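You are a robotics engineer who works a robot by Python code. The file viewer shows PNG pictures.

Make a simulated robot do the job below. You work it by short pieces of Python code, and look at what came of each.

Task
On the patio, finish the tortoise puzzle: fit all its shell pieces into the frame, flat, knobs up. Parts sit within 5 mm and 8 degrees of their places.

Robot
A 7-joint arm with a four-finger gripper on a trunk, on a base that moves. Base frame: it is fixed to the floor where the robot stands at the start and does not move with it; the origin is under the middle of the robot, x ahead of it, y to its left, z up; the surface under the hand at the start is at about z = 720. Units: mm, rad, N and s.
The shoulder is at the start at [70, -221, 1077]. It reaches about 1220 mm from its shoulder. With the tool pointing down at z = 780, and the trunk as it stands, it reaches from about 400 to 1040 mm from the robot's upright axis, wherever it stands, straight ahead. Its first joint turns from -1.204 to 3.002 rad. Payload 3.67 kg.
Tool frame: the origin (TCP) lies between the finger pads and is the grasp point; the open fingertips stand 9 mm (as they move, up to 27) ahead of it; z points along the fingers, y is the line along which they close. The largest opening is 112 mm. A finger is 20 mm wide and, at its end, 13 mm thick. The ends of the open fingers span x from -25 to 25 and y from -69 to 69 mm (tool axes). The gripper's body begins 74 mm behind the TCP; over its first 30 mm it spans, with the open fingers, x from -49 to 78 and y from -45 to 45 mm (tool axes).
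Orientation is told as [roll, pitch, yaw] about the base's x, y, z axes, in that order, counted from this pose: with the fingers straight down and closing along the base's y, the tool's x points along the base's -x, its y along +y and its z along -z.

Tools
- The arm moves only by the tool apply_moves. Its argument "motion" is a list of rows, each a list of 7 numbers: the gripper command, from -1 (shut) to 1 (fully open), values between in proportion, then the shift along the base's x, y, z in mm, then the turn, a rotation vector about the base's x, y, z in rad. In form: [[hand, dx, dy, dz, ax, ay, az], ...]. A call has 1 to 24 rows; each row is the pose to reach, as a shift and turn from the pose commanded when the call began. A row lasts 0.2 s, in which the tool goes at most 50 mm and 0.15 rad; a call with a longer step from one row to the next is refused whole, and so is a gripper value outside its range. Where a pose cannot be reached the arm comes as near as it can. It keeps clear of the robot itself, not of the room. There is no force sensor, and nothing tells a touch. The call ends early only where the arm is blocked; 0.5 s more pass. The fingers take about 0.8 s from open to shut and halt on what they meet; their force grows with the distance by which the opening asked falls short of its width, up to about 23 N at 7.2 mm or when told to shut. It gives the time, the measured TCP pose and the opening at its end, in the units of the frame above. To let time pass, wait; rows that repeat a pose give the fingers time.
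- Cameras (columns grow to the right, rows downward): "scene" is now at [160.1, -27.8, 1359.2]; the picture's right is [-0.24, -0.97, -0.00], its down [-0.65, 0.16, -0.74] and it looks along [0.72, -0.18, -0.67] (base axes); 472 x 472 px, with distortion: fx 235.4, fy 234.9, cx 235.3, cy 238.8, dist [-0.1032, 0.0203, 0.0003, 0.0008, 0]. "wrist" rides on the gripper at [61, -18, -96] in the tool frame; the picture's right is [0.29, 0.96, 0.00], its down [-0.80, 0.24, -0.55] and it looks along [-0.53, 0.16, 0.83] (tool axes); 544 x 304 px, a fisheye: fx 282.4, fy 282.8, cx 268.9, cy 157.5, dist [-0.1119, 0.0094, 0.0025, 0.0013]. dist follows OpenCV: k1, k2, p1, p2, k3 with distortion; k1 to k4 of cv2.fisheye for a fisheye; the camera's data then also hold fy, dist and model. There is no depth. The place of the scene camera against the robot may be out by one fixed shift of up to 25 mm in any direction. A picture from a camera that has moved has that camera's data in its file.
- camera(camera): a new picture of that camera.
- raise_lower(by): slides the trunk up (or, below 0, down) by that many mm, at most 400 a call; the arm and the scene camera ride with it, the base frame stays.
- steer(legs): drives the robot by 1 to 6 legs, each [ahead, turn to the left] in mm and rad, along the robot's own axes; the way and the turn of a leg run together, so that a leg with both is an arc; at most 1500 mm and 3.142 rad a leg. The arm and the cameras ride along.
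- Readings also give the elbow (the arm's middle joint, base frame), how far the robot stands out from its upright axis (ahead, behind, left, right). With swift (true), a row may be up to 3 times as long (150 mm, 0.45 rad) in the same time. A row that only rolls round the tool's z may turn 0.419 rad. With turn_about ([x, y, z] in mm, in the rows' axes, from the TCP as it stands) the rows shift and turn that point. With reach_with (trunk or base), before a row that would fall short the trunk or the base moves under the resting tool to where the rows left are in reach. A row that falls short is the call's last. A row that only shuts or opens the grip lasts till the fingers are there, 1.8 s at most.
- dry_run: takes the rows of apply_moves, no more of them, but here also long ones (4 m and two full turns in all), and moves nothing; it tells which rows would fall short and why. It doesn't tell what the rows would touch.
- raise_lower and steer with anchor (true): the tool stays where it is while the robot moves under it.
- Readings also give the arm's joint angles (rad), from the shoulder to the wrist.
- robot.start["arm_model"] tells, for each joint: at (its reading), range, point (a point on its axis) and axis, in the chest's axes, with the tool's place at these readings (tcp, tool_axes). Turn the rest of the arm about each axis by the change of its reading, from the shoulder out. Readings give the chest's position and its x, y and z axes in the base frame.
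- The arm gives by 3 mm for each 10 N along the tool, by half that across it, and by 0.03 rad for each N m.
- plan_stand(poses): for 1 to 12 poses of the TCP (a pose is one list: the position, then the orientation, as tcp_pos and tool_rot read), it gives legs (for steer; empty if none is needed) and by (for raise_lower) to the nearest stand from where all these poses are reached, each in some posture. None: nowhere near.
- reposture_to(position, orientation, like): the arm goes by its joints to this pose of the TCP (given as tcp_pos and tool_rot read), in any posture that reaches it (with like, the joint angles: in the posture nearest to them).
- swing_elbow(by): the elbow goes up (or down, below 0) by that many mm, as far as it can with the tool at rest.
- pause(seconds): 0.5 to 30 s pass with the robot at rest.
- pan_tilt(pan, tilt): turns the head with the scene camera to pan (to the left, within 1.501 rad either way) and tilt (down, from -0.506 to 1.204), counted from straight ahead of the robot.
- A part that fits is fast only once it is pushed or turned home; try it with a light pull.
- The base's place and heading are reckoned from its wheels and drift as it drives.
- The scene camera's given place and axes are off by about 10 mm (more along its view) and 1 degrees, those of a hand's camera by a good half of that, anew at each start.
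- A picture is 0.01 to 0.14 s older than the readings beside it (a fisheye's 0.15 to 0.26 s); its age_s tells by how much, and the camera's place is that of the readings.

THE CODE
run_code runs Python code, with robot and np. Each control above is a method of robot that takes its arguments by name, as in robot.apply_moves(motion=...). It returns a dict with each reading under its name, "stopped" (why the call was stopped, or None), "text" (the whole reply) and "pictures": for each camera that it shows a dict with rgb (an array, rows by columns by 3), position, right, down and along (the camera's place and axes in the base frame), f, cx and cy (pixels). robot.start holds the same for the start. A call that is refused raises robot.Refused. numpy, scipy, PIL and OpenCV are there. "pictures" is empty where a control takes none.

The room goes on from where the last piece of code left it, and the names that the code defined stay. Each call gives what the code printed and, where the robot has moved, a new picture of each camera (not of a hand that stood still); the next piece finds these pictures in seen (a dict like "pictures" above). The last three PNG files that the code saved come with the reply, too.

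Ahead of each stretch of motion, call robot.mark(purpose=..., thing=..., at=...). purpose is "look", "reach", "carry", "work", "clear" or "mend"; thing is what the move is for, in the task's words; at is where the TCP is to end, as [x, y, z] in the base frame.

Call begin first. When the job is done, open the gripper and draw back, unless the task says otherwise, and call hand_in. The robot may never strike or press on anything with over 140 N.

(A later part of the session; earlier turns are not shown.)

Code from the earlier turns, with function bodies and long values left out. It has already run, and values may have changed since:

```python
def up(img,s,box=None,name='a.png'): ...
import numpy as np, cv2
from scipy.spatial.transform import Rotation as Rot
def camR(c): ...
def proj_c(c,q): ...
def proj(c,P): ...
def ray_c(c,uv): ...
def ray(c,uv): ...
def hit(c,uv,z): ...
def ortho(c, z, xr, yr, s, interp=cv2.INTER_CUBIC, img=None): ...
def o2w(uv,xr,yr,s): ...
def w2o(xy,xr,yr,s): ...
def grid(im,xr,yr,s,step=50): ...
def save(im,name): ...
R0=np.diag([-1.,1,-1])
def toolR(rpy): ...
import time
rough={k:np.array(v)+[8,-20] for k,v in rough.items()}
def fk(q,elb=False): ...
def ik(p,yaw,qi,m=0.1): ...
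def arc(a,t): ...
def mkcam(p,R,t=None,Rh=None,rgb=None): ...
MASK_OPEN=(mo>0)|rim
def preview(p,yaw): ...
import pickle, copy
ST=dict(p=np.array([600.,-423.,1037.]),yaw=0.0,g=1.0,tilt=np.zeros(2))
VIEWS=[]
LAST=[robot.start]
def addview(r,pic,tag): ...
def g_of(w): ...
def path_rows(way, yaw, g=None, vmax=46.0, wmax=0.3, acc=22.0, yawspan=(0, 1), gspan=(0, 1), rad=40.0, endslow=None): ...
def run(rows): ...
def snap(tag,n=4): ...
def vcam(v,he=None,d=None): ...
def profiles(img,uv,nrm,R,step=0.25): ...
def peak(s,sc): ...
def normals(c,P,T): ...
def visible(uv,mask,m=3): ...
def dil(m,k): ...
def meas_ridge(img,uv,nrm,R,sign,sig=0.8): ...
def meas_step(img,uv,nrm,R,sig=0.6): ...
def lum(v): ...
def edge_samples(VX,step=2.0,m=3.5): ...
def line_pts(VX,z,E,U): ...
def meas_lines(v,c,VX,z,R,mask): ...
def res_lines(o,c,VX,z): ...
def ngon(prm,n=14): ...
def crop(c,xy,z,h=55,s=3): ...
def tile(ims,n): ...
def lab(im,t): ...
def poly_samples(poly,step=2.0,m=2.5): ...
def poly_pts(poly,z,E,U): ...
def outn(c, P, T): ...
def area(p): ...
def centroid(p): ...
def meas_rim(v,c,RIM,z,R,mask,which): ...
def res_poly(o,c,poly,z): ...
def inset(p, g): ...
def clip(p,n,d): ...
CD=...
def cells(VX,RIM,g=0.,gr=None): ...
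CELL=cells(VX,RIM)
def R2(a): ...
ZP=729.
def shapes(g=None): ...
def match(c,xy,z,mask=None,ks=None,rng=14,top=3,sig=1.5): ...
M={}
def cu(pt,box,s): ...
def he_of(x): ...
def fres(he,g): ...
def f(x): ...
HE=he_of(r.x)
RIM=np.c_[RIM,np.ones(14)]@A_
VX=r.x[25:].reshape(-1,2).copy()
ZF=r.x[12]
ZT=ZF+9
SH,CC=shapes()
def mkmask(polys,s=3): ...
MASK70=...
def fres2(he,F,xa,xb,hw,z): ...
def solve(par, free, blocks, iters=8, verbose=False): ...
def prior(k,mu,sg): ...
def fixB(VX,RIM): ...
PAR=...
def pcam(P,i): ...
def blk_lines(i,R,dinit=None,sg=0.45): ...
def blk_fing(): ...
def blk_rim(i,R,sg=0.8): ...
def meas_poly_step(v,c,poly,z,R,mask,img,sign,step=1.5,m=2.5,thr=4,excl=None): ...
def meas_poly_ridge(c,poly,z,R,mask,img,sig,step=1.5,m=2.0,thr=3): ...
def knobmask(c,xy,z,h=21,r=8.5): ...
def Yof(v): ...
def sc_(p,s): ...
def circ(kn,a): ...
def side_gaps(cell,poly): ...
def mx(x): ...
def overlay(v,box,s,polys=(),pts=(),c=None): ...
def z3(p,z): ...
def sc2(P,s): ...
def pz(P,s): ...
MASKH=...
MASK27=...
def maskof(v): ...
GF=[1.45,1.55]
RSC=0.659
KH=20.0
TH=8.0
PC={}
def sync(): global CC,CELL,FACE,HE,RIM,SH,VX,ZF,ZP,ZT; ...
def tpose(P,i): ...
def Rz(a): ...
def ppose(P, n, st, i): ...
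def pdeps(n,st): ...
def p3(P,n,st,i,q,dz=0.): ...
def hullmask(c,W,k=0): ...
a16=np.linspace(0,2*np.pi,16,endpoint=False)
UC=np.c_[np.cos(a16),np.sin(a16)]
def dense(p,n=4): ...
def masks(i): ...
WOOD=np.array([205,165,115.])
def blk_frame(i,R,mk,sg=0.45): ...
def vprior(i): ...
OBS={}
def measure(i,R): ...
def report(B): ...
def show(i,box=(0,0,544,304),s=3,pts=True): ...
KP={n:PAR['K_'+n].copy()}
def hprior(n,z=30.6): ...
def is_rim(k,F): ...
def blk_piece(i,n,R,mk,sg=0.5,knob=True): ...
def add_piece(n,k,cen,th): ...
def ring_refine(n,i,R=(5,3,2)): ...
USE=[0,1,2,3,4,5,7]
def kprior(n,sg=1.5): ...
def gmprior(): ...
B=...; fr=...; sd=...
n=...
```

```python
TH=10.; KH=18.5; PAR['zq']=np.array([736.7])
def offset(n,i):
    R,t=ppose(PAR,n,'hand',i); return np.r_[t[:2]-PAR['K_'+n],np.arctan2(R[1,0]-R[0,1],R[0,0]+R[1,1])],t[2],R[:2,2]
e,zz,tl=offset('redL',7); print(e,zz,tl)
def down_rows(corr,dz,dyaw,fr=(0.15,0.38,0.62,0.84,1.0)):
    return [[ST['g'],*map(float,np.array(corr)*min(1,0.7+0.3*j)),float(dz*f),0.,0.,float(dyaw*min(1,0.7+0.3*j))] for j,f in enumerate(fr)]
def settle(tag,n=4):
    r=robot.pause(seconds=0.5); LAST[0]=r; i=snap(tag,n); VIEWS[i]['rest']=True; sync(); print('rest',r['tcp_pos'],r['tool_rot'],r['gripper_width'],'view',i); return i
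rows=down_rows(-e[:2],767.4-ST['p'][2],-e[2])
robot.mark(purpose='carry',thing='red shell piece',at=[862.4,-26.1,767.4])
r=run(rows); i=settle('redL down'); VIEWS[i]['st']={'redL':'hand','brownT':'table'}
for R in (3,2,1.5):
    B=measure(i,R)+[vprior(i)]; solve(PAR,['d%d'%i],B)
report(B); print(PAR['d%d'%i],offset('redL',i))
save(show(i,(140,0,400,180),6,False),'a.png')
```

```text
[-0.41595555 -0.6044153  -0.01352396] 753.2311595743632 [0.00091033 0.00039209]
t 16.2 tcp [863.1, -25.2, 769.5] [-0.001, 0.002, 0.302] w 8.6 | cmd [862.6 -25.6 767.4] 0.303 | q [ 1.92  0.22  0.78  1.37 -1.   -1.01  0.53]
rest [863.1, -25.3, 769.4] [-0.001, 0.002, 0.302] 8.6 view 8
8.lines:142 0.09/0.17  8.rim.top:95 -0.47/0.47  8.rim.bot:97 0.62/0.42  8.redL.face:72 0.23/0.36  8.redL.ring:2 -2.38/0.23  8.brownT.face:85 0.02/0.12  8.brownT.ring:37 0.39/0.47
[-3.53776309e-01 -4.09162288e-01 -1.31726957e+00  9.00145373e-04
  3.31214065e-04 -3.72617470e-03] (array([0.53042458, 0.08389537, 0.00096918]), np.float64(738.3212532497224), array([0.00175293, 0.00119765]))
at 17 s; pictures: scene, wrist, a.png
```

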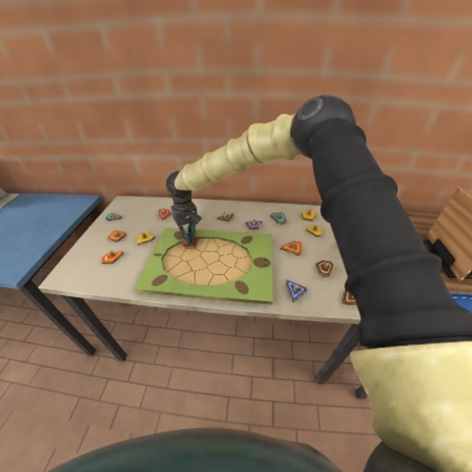

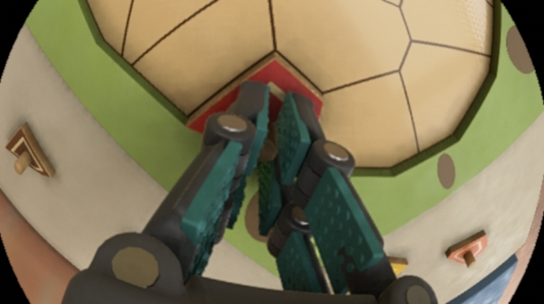

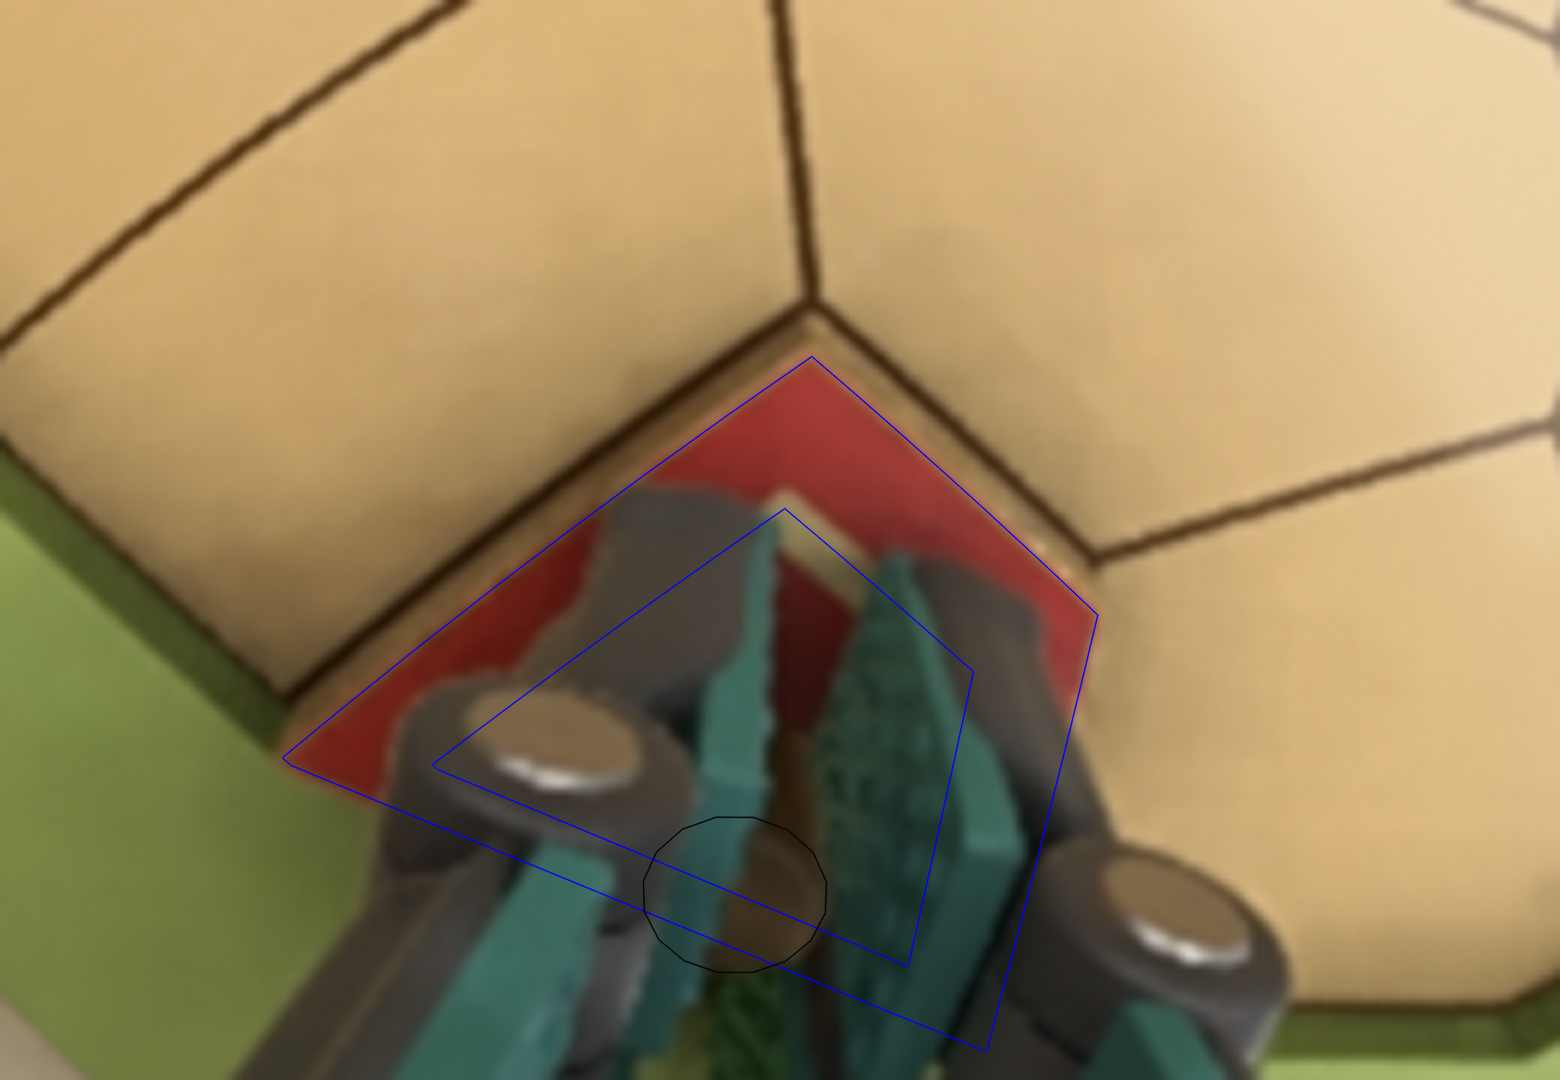

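```python
ZG=759.0; ZPL=767.2; ZH=781.0; ZC=826.
def vprior(i):
    v=VIEWS[i]; mu=np.zeros(6); sg=np.r_[[0.8]*3,[0.0018]*3]
    if v.get('rest') and v['cmd'].get('ok',True): mu[:3]=0.6*(v['cmd']['p']-v['p']); sg[:3]=0.55
    else: sg[:3]=1.0
    return prior('d%d'%i,mu,sg)
PLACED=[]; PP0={}; COL=lambda n:n.rstrip('LRT12')+' shell piece'
def release(n,i):
    e,zz,_=offset(n,i); PAR['pp_'+n]=e.copy(); PP0[n]=e.copy(); PLACED.append(n)
    robot.mark(purpose='clear',thing=COL(n),at=[float(ST['p'][0]),float(ST['p'][1]),float(ST['p'][2])])
    run([[g_of(20),0,0,0,0,0,0]])
def reach(n,xy,yaw,hover=None,w=None,zc=None):
    p=ST['p']; zc=zc or ZC
    if hover: way=[[p[0],p[1],max(zc,hover-10)],[xy[0],xy[1],hover]]; w=w or 70
    else: way=[[p[0],p[1],zc],[xy[0],xy[1],zc],[xy[0],xy[1],ZG]]; w=w or 30
    L=sum(np.linalg.norm(np.array(b)-a) for a,b in zip([p]+way[:-1],way))
    rows=path_rows(way,yaw,g=g_of(w),rad=32,acc=15,endslow=11,yawspan=(35/L,1 if hover else 1-35/L),gspan=(40/L,0.7))
    d=robot.dry_run(motion=rows[:24])['text']; print(len(rows),d[:150]); assert 'every row' in d
    robot.mark(purpose='reach',thing=COL(n),at=[float(xy[0]),float(xy[1]),ZG])
    run(rows); i=snap(n+(' hover' if hover else ' grasp')); sync(); VIEWS[i]['st']={m:'placed' for m in PLACED}; return i
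def fit_view(i,free=(),extra=(),Rs=(3,2,1.5),quiet=False):
    for R in Rs:
        B=measure(i,R)+[vprior(i)]+list(extra); sd=solve(PAR,['d%d'%i]+list(free),B)
    sync()
    if not quiet: report(B); print('d',PAR['d%d'%i].round(4),sd['d%d'%i].round(4))
    return sd
release('redL',8)
n='orangeL2'; i=reach(n,PAR['pt_'+n][:2],0.2)
VIEWS[i]['st'].update({n:'table','orangeL1':'table'})
save(show(i,s=3),'a.png')
```

```text
t 17.3 tcp [863.4, -25.2, 768.1] [-0.001, 0.002, 0.302] w 20.1 | cmd [862.6 -25.6 767.4] 0.303 | q [ 1.92  0.22  0.78  1.37 -1.   -1.    0.53]
12 every row is in reach
t 20.1 tcp [858.7, 273.7, 759.4] [-0.002, 0.001, 0.204] w 29.1 | cmd [859.3 273.8 759. ] 0.2 | q [ 1.77 -0.26  0.84  0.87 -0.87 -1.16  0.7 ]
at 20 s; pictures: scene, wrist, a.png
```

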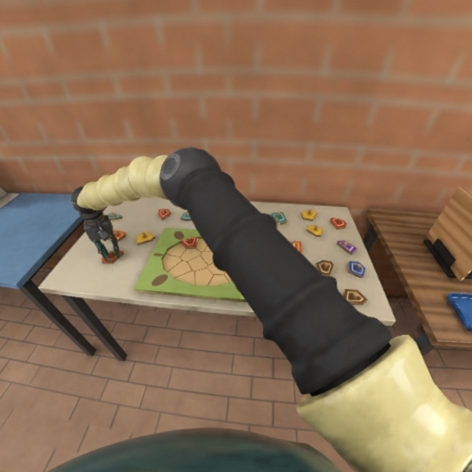

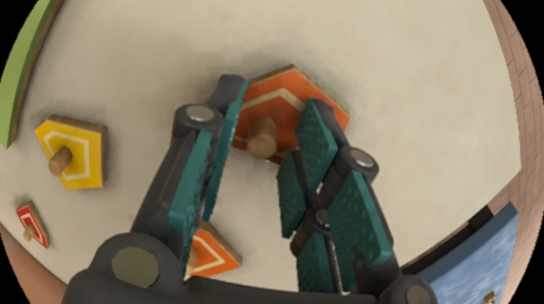

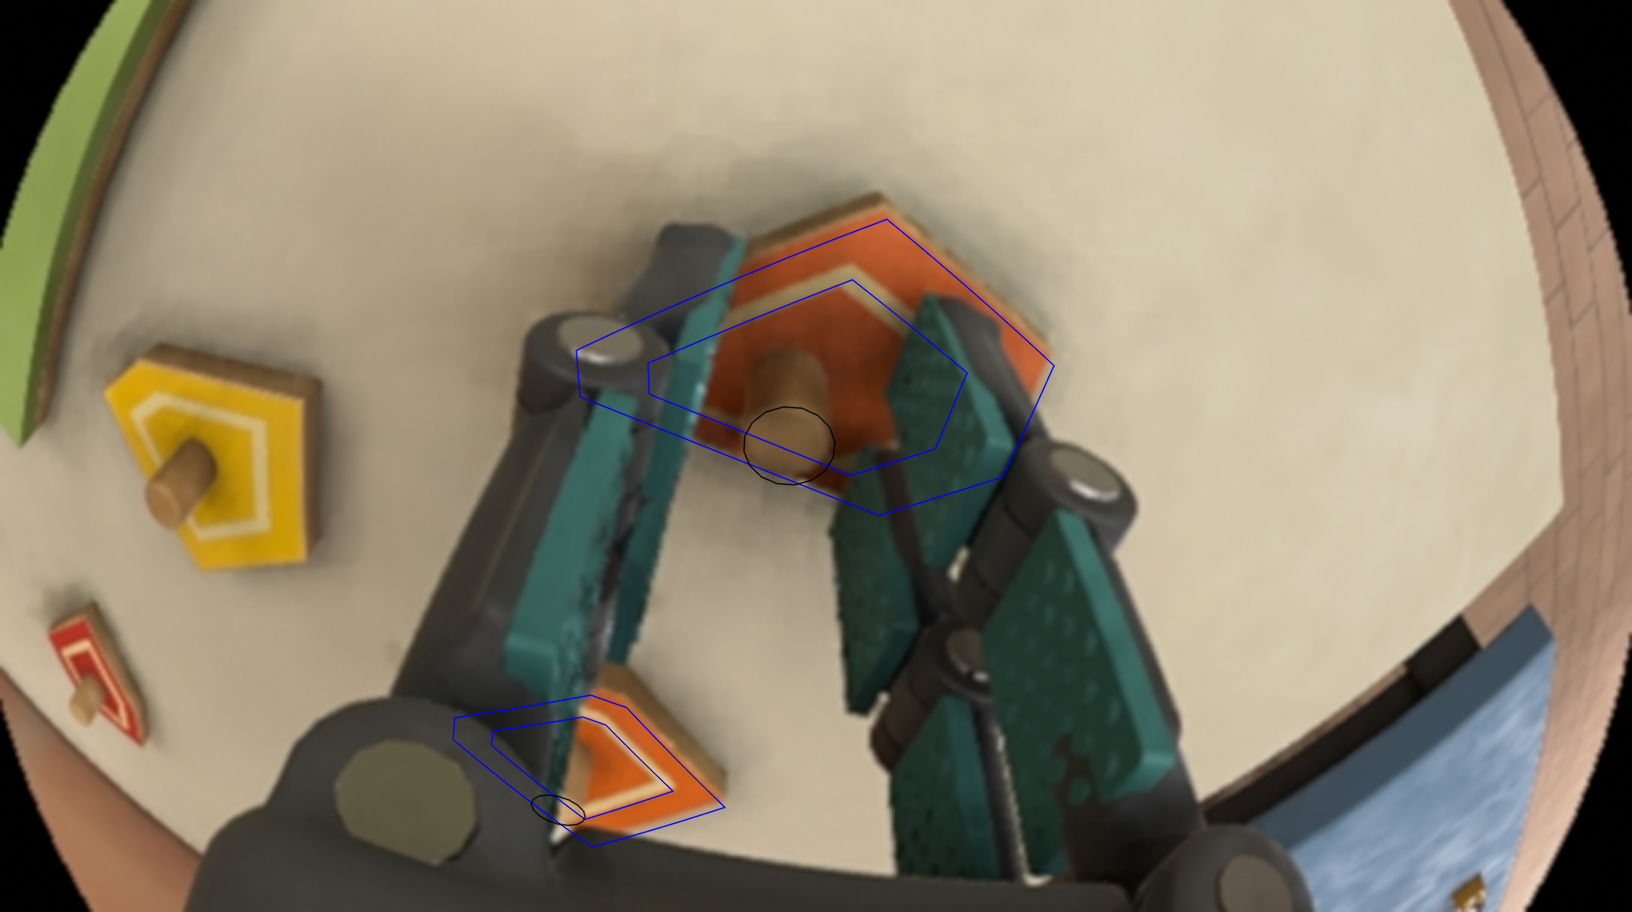

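```python
def wrap(a): return (a+np.pi)%(2*np.pi)-np.pi
HP={}
def hprior(n):
    return prior('ph_'+n,np.r_[HXY,HP[n],PAR['ph_'+n][3],0,0],np.array([0.4,0.4,0.6,0.2,0.003,0.003]))
HXY=np.array([-0.15,-0.3])
def grip(n,others=()):
    robot.mark(purpose='reach',thing=COL(n),at=[float(a) for a in ST['p']])
    r=run([[-1,0,0,0,0,0,0]]); i=snap(n+' shut'); VIEWS[i]['rest']=True; sync()
    assert 6<r['gripper_width']<13, 'grip'
    VIEWS[i]['st']={n:'hand',**{m:'table' for m in others},**{m:'placed' for m in PLACED}}
    HP[n]=ST['p'][2]-PAR['zp'][0]-0.3; PAR['ph_'+n]=np.r_[HXY,HP[n],wrap(PAR['pt_'+n][2]-r['tool_rot'][2]),0,0]
    for R in (4,2.5,1.5):
        B=blk_piece(i,n,R,masks(i)); sd=solve(PAR,['ph_'+n],B+[hprior(n)])
    report(B); print('in hand',PAR['ph_'+n].round(3),sd['ph_'+n].round(3)); return i
def pprior(m): return prior('pp_'+m,PP0[m],np.array([0.35,0.35,0.008]))
def carry(n,yaw=None,bias=(0,0),others=(),zc=None):
    ph=PAR['ph_'+n]; y=-ph[3]; ref=ST['yaw']+wrap(y-ST['yaw']) if yaw is None else yaw; y=ref+wrap(y-ref)
    xy=PAR['K_'+n]+bias-(toolR([0,0,y])@np.r_[ph[:2],0])[:2]; p=ST['p']; zc=zc or ZC
    way=[[p[0],p[1],zc],[xy[0],xy[1],zc],[xy[0],xy[1],ZH]]; L=sum(np.linalg.norm(np.array(b)-a) for a,b in zip([p]+way[:-1],way))
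    rows=path_rows(way,y,rad=30,acc=15,endslow=9,yawspan=(25/L,1-30/L))
    d=robot.dry_run(motion=rows[:24])['text']; print(len(rows),d[:150]); assert 'every row' in d
    robot.mark(purpose='carry',thing=COL(n),at=[float(xy[0]),float(xy[1]),ZPL])
    run(rows); i=settle(n+' over'); VIEWS[i]['st']={n:'hand',**{m:'table' for m in others},**{m:'placed' for m in PLACED}}
    fit_view(i,['ph_'+n]+['pp_'+m for m in PLACED],[hprior(n)]+[pprior(m) for m in PLACED],Rs=(3,2,1.5)); print('in hand',PAR['ph_'+n].round(3)); print('offset',offset(n,i)); return i
n='orangeL2'; ig=grip(n); i=carry(n,others=['brownT'])
save(show(i),'a.png')
m=match(pcam(PAR,ig),(940,160),728.3,dil(MASKH,1),top=4); print([(b[1],round(b[0],2),round(np.degrees(b[2])),b[3].round()) for b in m]); M['yellowL']=m; IY=ig
```

```text
t 20.6 tcp [858.9, 273.7, 758.9] [-0.002, 0.001, 0.204] w 9.0 | cmd [859.3 273.8 759. ] 0.2 | q [ 1.77 -0.26  0.84  0.87 -0.87 -1.16  0.7 ]
10.orangeL2.face:72 -0.17/0.75  10.orangeL2.ring:2 0.07/0.04
in hand [ 1.6100e-01 -6.8300e-01  3.0614e+01 -3.7000e-01  1.0000e-03  0.0000e+00] [0.108 0.13  0.397 0.003 0.003 0.003]
16 every row is in reach
t 24.4 tcp [802.5, -163.7, 780.2] [-0.006, 0.001, 0.367] w 9.0 | cmd [ 802.4 -163.6  781. ] 0.37 | q [ 2.05  0.46  0.69  1.64 -1.1  -0.95  0.46]
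rest [802.8, -164.0, 779.7] [-0.006, 0.001, 0.367] 9.0 view 11
11.lines:405 0.01/0.20  11.rim.top:92 0.20/0.26  11.rim.bot:135 0.22/0.61  11.orangeL2.face:69 -0.15/0.60  11.orangeL2.ring:2 0.69/0.09  11.brownT.face:36 -0.05/0.17
d [-0.6768 -0.3325  0.0999  0.0025 -0.0007 -0.0021] [0.0738 0.0536 0.1087 0.0005 0.0007 0.0004]
in hand [ 1.0700e-01 -7.3100e-01  3.0383e+01 -3.3300e-01  1.0000e-03  0.0000e+00]
offset (array([-0.14028472, -0.83527109,  0.03221613]), np.float64(749.4197964209238), array([-0.00217357,  0.00464481]))
[(1, 0.68, 164, array([942., 157.])), (9, 0.59, -8, array([942., 157.])), (15, 0.46, -12, array([942., 158.])), (16, 0.46, -92, array([943., 158.]))]
at 25 s; pictures: scene, wrist, a.png
```

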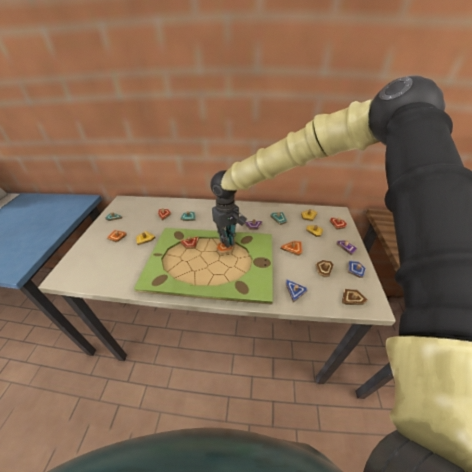

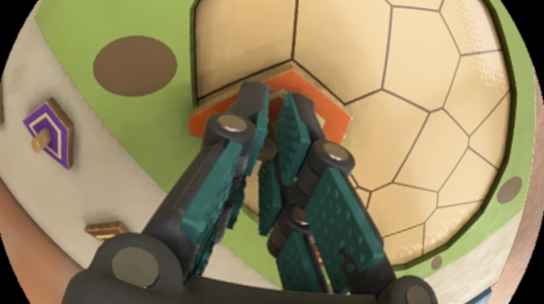

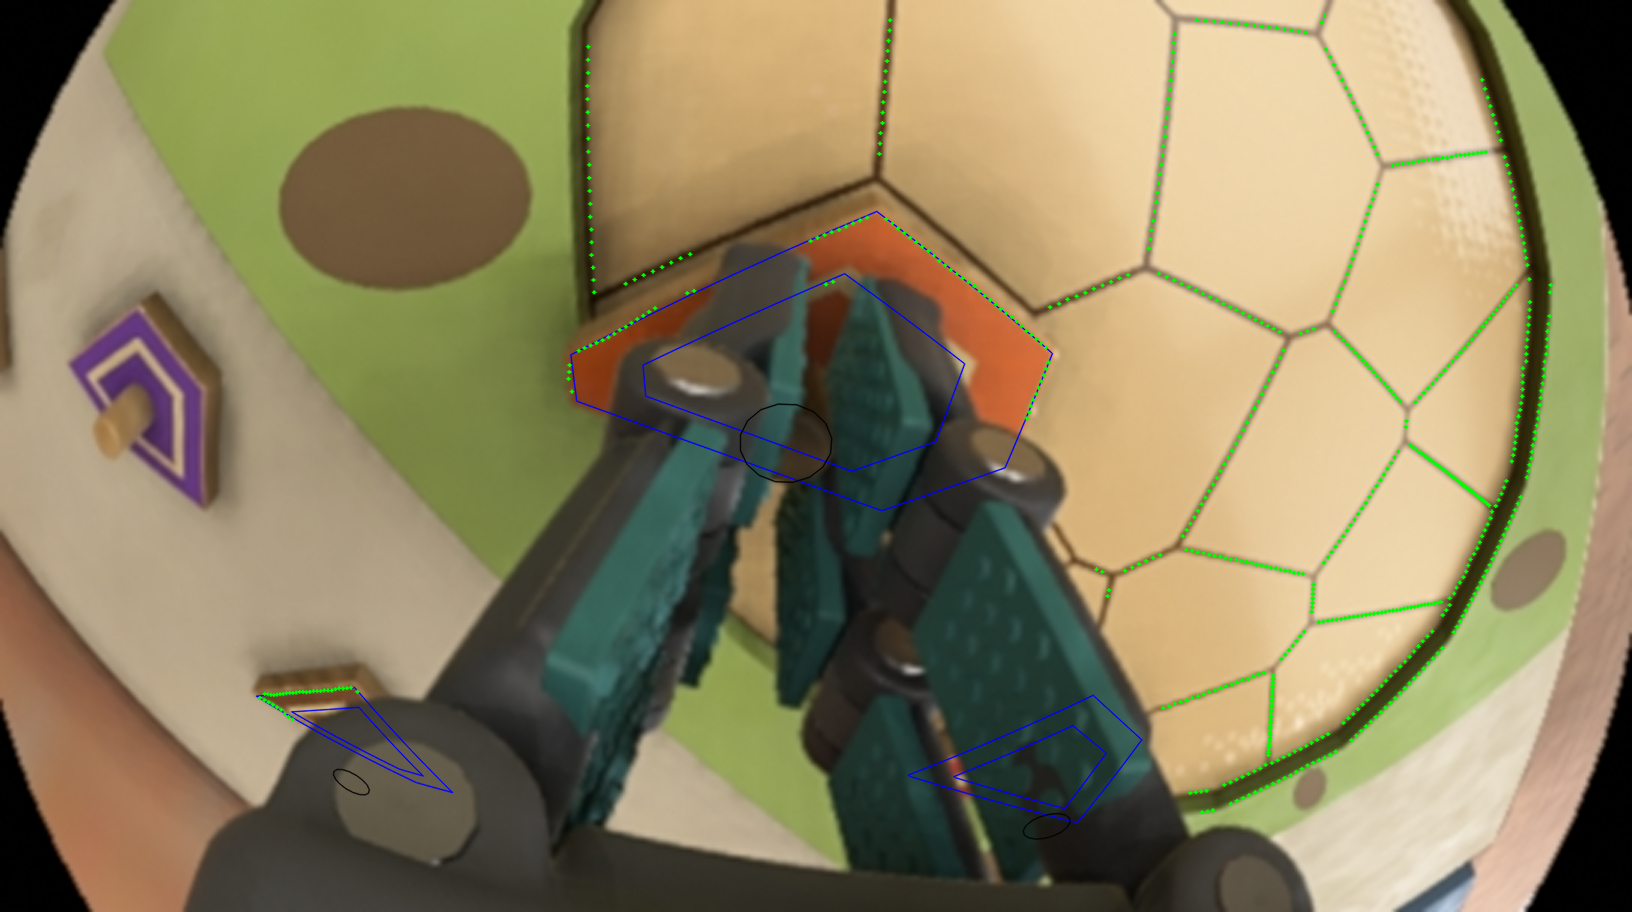

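```python
def blk_frame(i,R,mk,sg=0.45):
    v=VIEWS[i]; c=pcam(PAR,i); out=[]; low=dil(mk['g'],4)|dil(mk['body']|mk['kn'],5)
    o=meas_lines(v,c,PAR['VX'],PAR['zf'][0],R,low)
    if o is not None and len(o['E'])>3:
        fn=lambda P,o=o:res_lines(o,pcam(P,i),P['VX'],P['zf'][0])/sg; fn.o=o; fn.tag=(i,'lines'); out.append((fn,['he','d%d'%i,'VX','zf'],1.0))
    for which,zk,m in (('top','zt',dil(mk['g']|mk['kn']|mk['hand'],5)|dil(mk['body'],3)),('bot','zf',low)):
        o=meas_rim(v,c,PAR['RIM'],PAR[zk][0],R,m,which)
        if o is not None and len(o['E'])>3:
            W,T=poly_pts(PAR['RIM'],PAR[zk][0],o['E'],o['U']); dist=np.linalg.norm(W-c['position'],axis=1); s_=np.clip(dist/200,0.8,2.0)*(1.5 if which=='bot' else 1)
            def fn(P,o=o,zk=zk,s_=s_,which=which):
                W,T=poly_pts(P['RIM'],P[zk][0],o['E'],o['U'])
                if which=='bot': W=W+P['gm'][5]*np.c_[-T[:,1],T[:,0],0*T[:,0]]
                return ((proj(pcam(P,i),W)-o['m'])*o['n']).sum(1)/s_
            fn.o=o; fn.tag=(i,'rim',which); out.append((fn,['he','d%d'%i,'RIM',zk]+(['gm'] if which=='bot' else []),0.6))
    return out
def gmprior(): return prior('gm',[1.6,1.0,1.6,0.655,0,0.5,18.5,7],np.array([1,0.01,1,0.03,0.5,0.5,1.0,0.2]))
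def global_ba(use,rounds=1,R=1.5,remeasure=None,hands=None):
    for _ in range(rounds):
        B=blk_fing()+[prior('VX',PAR['VX'],3),prior('RIM',PAR['RIM'],2),gmprior(),prior('zq',PAR['zt'],0.7)]; keys=set()
        for i in use:
            b=measure(i,R) if (remeasure is None or i in remeasure or i not in OBS) else OBS[i]
            B+=b+[vprior(i)]; keys.add('d%d'%i)
            for x in b: keys|=set(x[1])
        for k in sorted(keys):
            if k.startswith('K_'): B.append(prior(k,CELL[PC[k[2:]]['cell']].mean(0),1.0))
            if k.startswith('ph_'): B.append(hprior(k[3:]))
            if k.startswith('pp_'): B.append(prior(k,PP0[k[3:]],np.array([0.6,0.6,0.015])))
            if k.startswith('pt_'): B.append(prior(k,PAR[k],np.array([3,3,0.1])))
        sd=solve(PAR,sorted(keys|{'he','fg','f70','gm'}),B,iters=3); sync()
    return sd
HP['redL']=30.3; VIEWS[10]['st'].pop('orangeL2',None)
USE=[0,1,2,3,4,5,7,8,11]
t0=time.time(); sd=global_ba(USE,2); print(time.time()-t0)
for k in ['he','zf','zt','zp','gm','ph_redL','ph_orangeL2','K_orangeL2','d7','d8','d11']: print(k,PAR[k].round(4),sd[k].round(4))
report(OBS[11]+OBS[7]+OBS[8]); print(offset('redL',8),offset('orangeL2',11))
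```

```text
4.736467123031616
he [ 3.9256e+00  2.3100e-02 -1.3744e+00 -6.5000e-03  3.4000e-03 -1.2700e-02] [0.1563 0.1481 0.1977 0.0007 0.0008 0.001 ]
zf [727.8423] [0.327]
zt [736.6789] [0.3326]
zp [728.4442] [0.381]
gm [ 1.662   1.0069  1.8419  0.66    0.4649  0.9611 18.1794  6.9678] [0.1176 0.0051 0.2057 0.0055 0.1062 0.1077 0.7704 0.1626]
ph_redL [-3.65300e-01 -3.93900e-01  2.95739e+01 -2.96600e-01 -1.00000e-04
  2.00000e-04] [0.2579 0.2105 0.3565 0.0025 0.0029 0.003 ]
ph_orangeL2 [ 2.62000e-02 -4.80200e-01  3.03492e+01 -3.31300e-01  1.40000e-03
  1.00000e-04] [0.2101 0.2432 0.3778 0.0033 0.0028 0.003 ]
K_orangeL2 [ 802.5916 -163.9116] [0.2047 0.201 ]
d7 [-5.312e-01  4.190e-02  3.811e-01 -8.000e-04 -1.000e-04  1.300e-03] [0.2322 0.2444 0.2704 0.0013 0.0013 0.0009]
d8 [-2.8630e-01 -2.0590e-01 -1.2837e+00 -0.0000e+00 -3.0000e-04 -2.8000e-03] [0.229  0.2393 0.2656 0.0013 0.0013 0.0009]
d11 [-4.513e-01 -6.350e-02  5.154e-01  1.100e-03 -1.000e-04 -1.400e-03] [0.264  0.2704 0.2862 0.001  0.0011 0.0008]
11.lines:404 0.00/0.14  11.rim.top:113 -0.01/0.16  11.rim.bot:126 0.03/0.15  11.orangeL2.face:67 -0.11/0.58  11.orangeL2.ring:2 0.47/0.09  11.brownT.face:37 0.03/0.15  7.lines:145 -0.01/0.12  7.rim.top:102 -0.04/0.13  7.rim.bot:99 0.03/0.14  7.redL.face:69 -0.27/0.44  7.redL.ring:2 -2.49/0.07  7.brownT.face:86 0.01/0.11  7.brownT.ring:39 0.18/0.41  8.lines:143 0.01/0.13  8.rim.top:98 -0.03/0.09  8.rim.bot:95 0.01/0.19  8.redL.face:72 0.13/0.33  8.brownT.face:89 -0.02/0.11  8.brownT.ring:40 0.22/0.46
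(array([0.65453213, 0.13886308, 0.00265895]), np.float64(738.5422307287236), array([0.00151901, 0.00153904])) (array([-0.05621779, -0.75882556,  0.03428327]), np.float64(749.8689916472367), array([-0.00175233,  0.00624967]))
at 25 s; pictures: none, as the robot has not moved
```

```python
ZPL=767.6
def lower(n,i,bias=(0,0,0),zpl=None):
    e,zz,_=offset(n,i); e=e-np.array(bias); dz=(zpl or ZPL)-ST['p'][2]; clear=zz-10.3-max(PAR['zq'][0],PAR['zt'][0])
    first=-max(0,clear-1.8); zs=[first,first-2.5]+list(np.linspace(first-2.5,dz,4)[1:])
    rows=[[ST['g'],float(-e[0]),float(-e[1]),float(z),0.,0.,float(-e[2])] for z in zs]
    robot.mark(purpose='carry',thing=COL(n),at=[float(ST['p'][0]-e[0]),float(ST['p'][1]-e[1]),ZPL])
    run(rows); j=settle(n+' down'); VIEWS[j]['st']=dict(VIEWS[i]['st']); old=PAR['ph_'+n].copy()
    fit_view(j,['pp_'+m for m in PLACED],[pprior(m) for m in PLACED],Rs=(3,2,1.5))
    e2=offset(n,j); print('offset',e2[0].round(3),'top z',round(e2[1],2),e2[2].round(4))
    # has it slipped in the fingers?
    P2=copy.deepcopy(PAR); solve(P2,['ph_'+n],[b for b in OBS[j] if b[0].tag[1]==n]+[hprior(n)]); print('slip',(P2['ph_'+n]-old).round(3))
    return j
j=lower('orangeL2',11)
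save(show(j,(140,0,400,180),6,False),'a.png')
```

```text
t 26.0 tcp [801.2, -163.1, 768.4] [-0.004, 0.0, 0.34] w 9.0 | cmd [ 802.4 -162.9  767.6] 0.336 | q [ 2.03  0.45  0.67  1.63 -1.1  -0.93  0.48]
rest [800.9, -163.0, 768.4] [-0.004, 0.0, 0.339] 9.0 view 12
12.lines:394 0.00/0.15  12.rim.top:107 0.01/0.12  12.rim.bot:110 0.05/0.10  12.orangeL2.face:71 0.19/0.33  12.orangeL2.ring:2 0.11/0.08  12.brownT.face:17 0.08/0.21
d [ 1.2137e+00 -4.5800e-02  3.3410e-01  2.0000e-04 -1.0000e-04 -1.0000e-04] [0.0729 0.062  0.1044 0.0006 0.0007 0.0004]
offset [-0.299  0.297  0.008] top z 738.39 [-0.0019  0.0049]
slip [-0.17   0.161  0.485 -0.001 -0.001  0.   ]
at 27 s; pictures: scene, wrist, a.png
```

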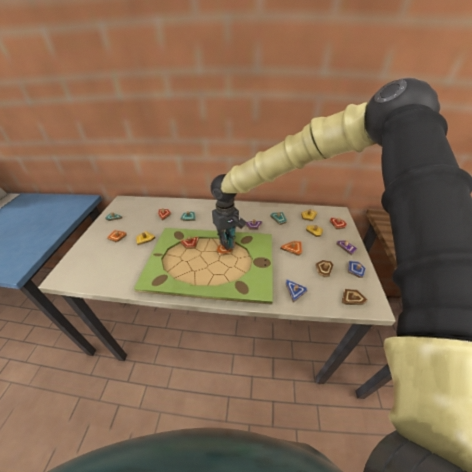

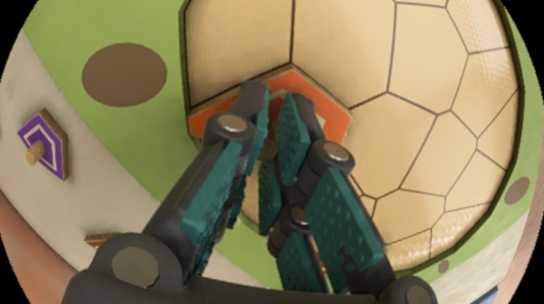

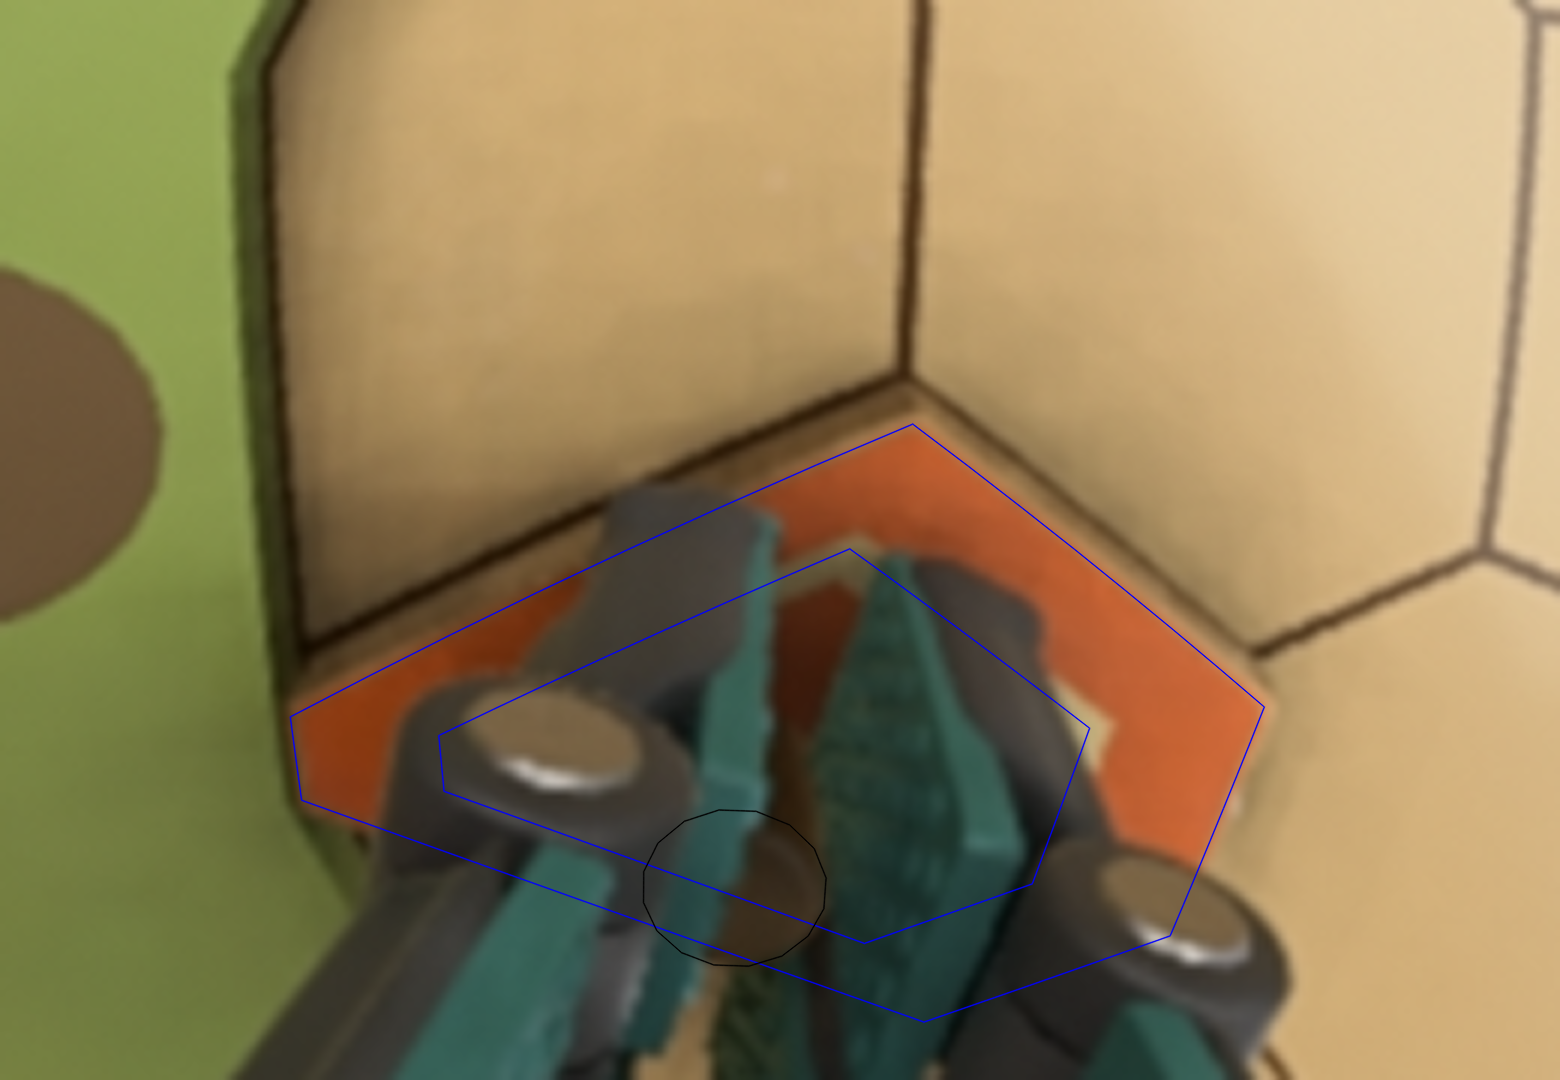

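```python
PAR['zq'][0]=738.2
def new_piece(n,i,xy=None,ks=None,rng=14,ntry=3):
    used=[PC[m]['cell'] for m in PC if m!=n]; ks=ks or [k for k in CD if k not in used]
    global SH
    keep=SH; SH={k:FACE[k]-CELL[k].mean(0) for k in CD}
    m=match(pcam(PAR,i),rough[n] if xy is None else xy,PAR['zp'][0],dil(maskof(VIEWS[i]),1),ks=ks,top=ntry,rng=rng); SH=keep; out=[]
    VIEWS[i].setdefault('st',{})[n]='table'
    for b in m:
        k=b[1]; PC[n]=dict(cell=k); PAR['K_'+n]=CELL[k].mean(0); PAR['pt_'+n]=np.r_[b[3],b[2]]
        ring_refine(n,i,(3,2,2)); B=blk_piece(i,n,2.5,masks(i),knob=False); r=np.concatenate([x[0](PAR) for x in B]) if B else np.array([9.])
        out.append((int((np.abs(r)<0.7).sum()),len(r),k,round(b[0],2),PAR['pt_'+n].copy()))
    out.sort(key=lambda o:-o[0]*(o[0]/o[1])); print(n,'view',i,[(o[2],o[3],'%d/%d'%o[:2],o[4].round(2).tolist()) for o in out])
    k=out[0][2]; PC[n]=dict(cell=k); PAR['K_'+n]=CELL[k].mean(0); PAR['pt_'+n]=out[0][4]
def showp(n,i,s=4,h=55):
    c=pcam(PAR,i); xy=PAR['pt_'+n][:2]; xr=(xy[0]-h,xy[0]+h); yr=(xy[1]-h,xy[1]+h); im=ortho(c,PAR['zp'][0],xr,yr,s).copy(); q=FACE[PC[n]['cell']]-PAR['K_'+n]
    for s_ in (1,RSC): cv2.polylines(im,[np.round(w2o(p3(PAR,n,'table',i,q*s_)[:,:2],xr,yr,s)*16).astype(np.int32)],True,(0,0,255),1,cv2.LINE_AA,4)
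    return lab(im,'%s %d'%(n,PC[n]['cell']))
new_piece('yellowL',10,(942,158)); new_piece('purpleT',11,(926,-306)); new_piece('tealT',1,(1048,-35)); new_piece('redT',10,(1098,76))
save(np.hstack([showp('yellowL',10,3.6),showp('purpleT',11,3.6),showp('tealT',1,3.6),showp('redT',10,3.6)]),'a.png')
```

```text
yellowL view 10 [(1, 0.67, '133/218', [940.77, 154.67, 2.83]), (17, 0.46, '64/146', [935.55, 161.96, 1.85]), (9, 0.55, '45/149', [943.33, 156.99, -0.08])]
purpleT view 11 [(10, 0.75, '140/158', [924.27, -305.08, 3.05]), (17, 0.53, '48/119', [927.67, -311.08, -1.97]), (18, 0.52, '41/115', [930.32, -305.43, -1.22])]
tealT view 1 [(9, 0.63, '64/69', [1053.2, -32.98, -0.71]), (19, 0.5, '38/55', [1055.46, -32.48, -1.17]), (13, 0.51, '37/55', [1056.14, -35.16, -2.26])]
redT view 10 [(7, 0.58, '97/107', [1102.93, 80.92, 2.89]), (14, 0.43, '75/104', [1103.32, 78.03, 0.14]), (12, 0.42, '45/76', [1102.52, 76.29, 1.55])]
at 27 s; pictures: a.png
```

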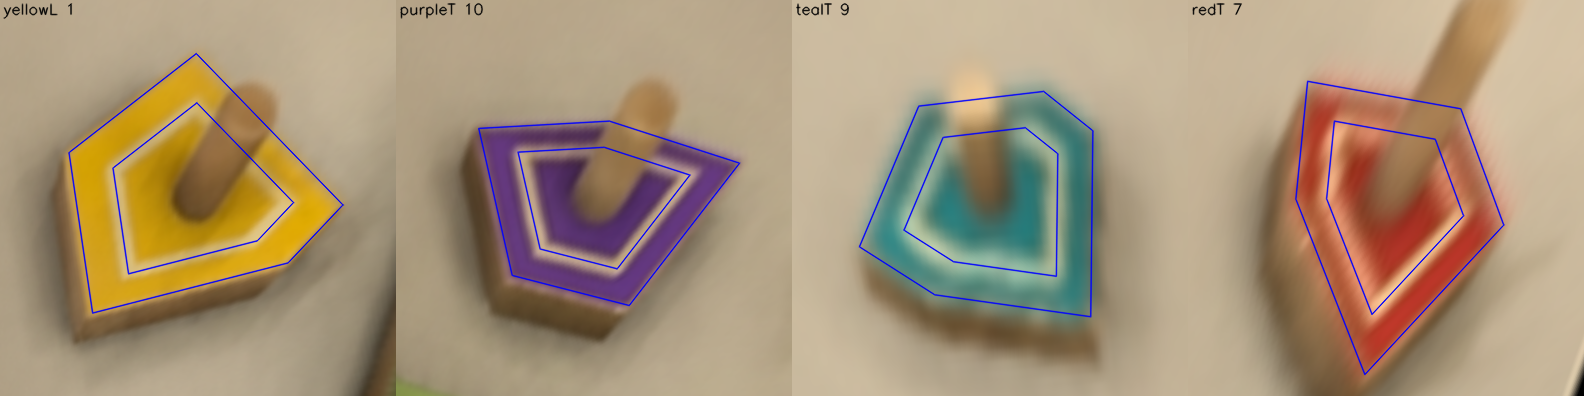

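```python
def fitK(n,views,sg=2.0):
    for R in (2.5,1.5):
        B=[]
        for i in views: B+=blk_piece(i,n,R,masks(i))
        solve(PAR,['pt_'+n,'K_'+n],B+[prior('K_'+n,CELL[PC[n]['cell']].mean(0),sg)])
    report(B); print(n,'K-mean',(PAR['K_'+n]-CELL[PC[n]['cell']].mean(0)).round(2),'pose',PAR['pt_'+n].round(3))
fitK('yellowL',[10]); fitK('purpleT',[11]); fitK('tealT',[1])
WMAX=[0.24]
import inspect
def path_rows(way,yaw,g=None,vmax=46.,acc=22.,yawspan=(0,1),gspan=(0,1),rad=40.,endslow=None):
    W=[ST['p']]+[np.array(w,float) for w in way]; P=[W[0]]
    for i in range(1,len(W)-1):
        a,b,c_=W[i-1],W[i],W[i+1]; la=np.linalg.norm(a-b); lc=np.linalg.norm(c_-b)
        ra=min(rad,la*(0.6 if i==1 else 0.5)); rc=min(rad,lc*(0.6 if i==len(W)-2 else 0.5))
        if i==1: rc=min(rad*2,lc*0.5)
        elif i==len(W)-2: ra=min(rad*1.6,la*0.5)
        A=b+(a-b)/la*ra; C=b+(c_-b)/lc*rc
        for t in np.linspace(0,1,15): P.append((1-t)**2*A+2*t*(1-t)*b+t*t*C)
    P.append(W[-1]); P=np.array(P)
    L=np.r_[0,np.cumsum(np.linalg.norm(np.diff(P,axis=0),axis=1))]; T=max(L[-1],1e-6)
    dy=yaw-ST['yaw']; g0=ST['g']; g=g0 if g is None else g
    def sm(u,sp,b=0.5):
        x=np.clip((u-sp[0])/(sp[1]-sp[0]),0,1); return (1-b)*x+b*x*x*(3-2*x)
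    for n in range(1,70):
        k=np.arange(n)+0.5; v=np.minimum(np.minimum(k*acc+3,(n-k)*(endslow or acc)+3),vmax)
        if v.sum()<T: continue
        u=np.cumsum(v)/v.sum(); ys=dy*sm(u,yawspan,0.25)
        if np.abs(np.diff(np.r_[0,ys])).max()<=WMAX[0]: break
    return [[float(g0+(g-g0)*sm(ui,gspan)),*map(float,np.array([np.interp(ui*T,L,P[:,j]) for j in range(3)])-ST['p']),0.,0.,float(yi)] for ui,yi in zip(u,ys)]
release('orangeL2',12)
n='yellowL'
try: i=reach(n,PAR['pt_'+n][:2],1.7)
except robot.Refused as e:
    print('refused',e); WMAX[0]=0.147; i=reach(n,PAR['pt_'+n][:2],1.7)
VIEWS[i]['st'].update({n:'table','orangeL1':'table'})
save(show(i,s=3),'a.png')
```

```text
10.yellowL.face:137 0.59/0.65  10.yellowL.ring:78 0.45/0.50
yellowL K-mean [1.02 0.17] pose [939.96  154.808   2.832]
11.purpleT.face:99 0.17/0.40  11.purpleT.ring:56 0.01/0.36
purpleT K-mean [0.94 0.64] pose [ 923.462 -305.471    3.052]
1.tealT.face:48 -0.06/0.32  1.tealT.ring:22 0.13/0.20
tealT K-mean [-1.21  0.75] pose [ 1.052902e+03 -3.203100e+01 -7.110000e-01]
t 27.2 tcp [802.8, -161.9, 766.9] [-0.005, 0.0, 0.341] w 19.9 | cmd [ 802.4 -162.9  767.6] 0.336 | q [ 2.03  0.45  0.67  1.63 -1.1  -0.93  0.48]
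13 every row is in reach
refused row 4 steps farther than a row can; nothing moved
16 every row is in reach
t 30.9 tcp [940.9, 156.1, 758.2] [-0.001, -0.001, 1.697] w 29.9 | cmd [940.  154.8 759. ] 1.7 | q [ 1.67 -0.09  1.01  0.78 -1.08 -1.26 -0.93]
at 31 s; pictures: scene, wrist, a.png
```

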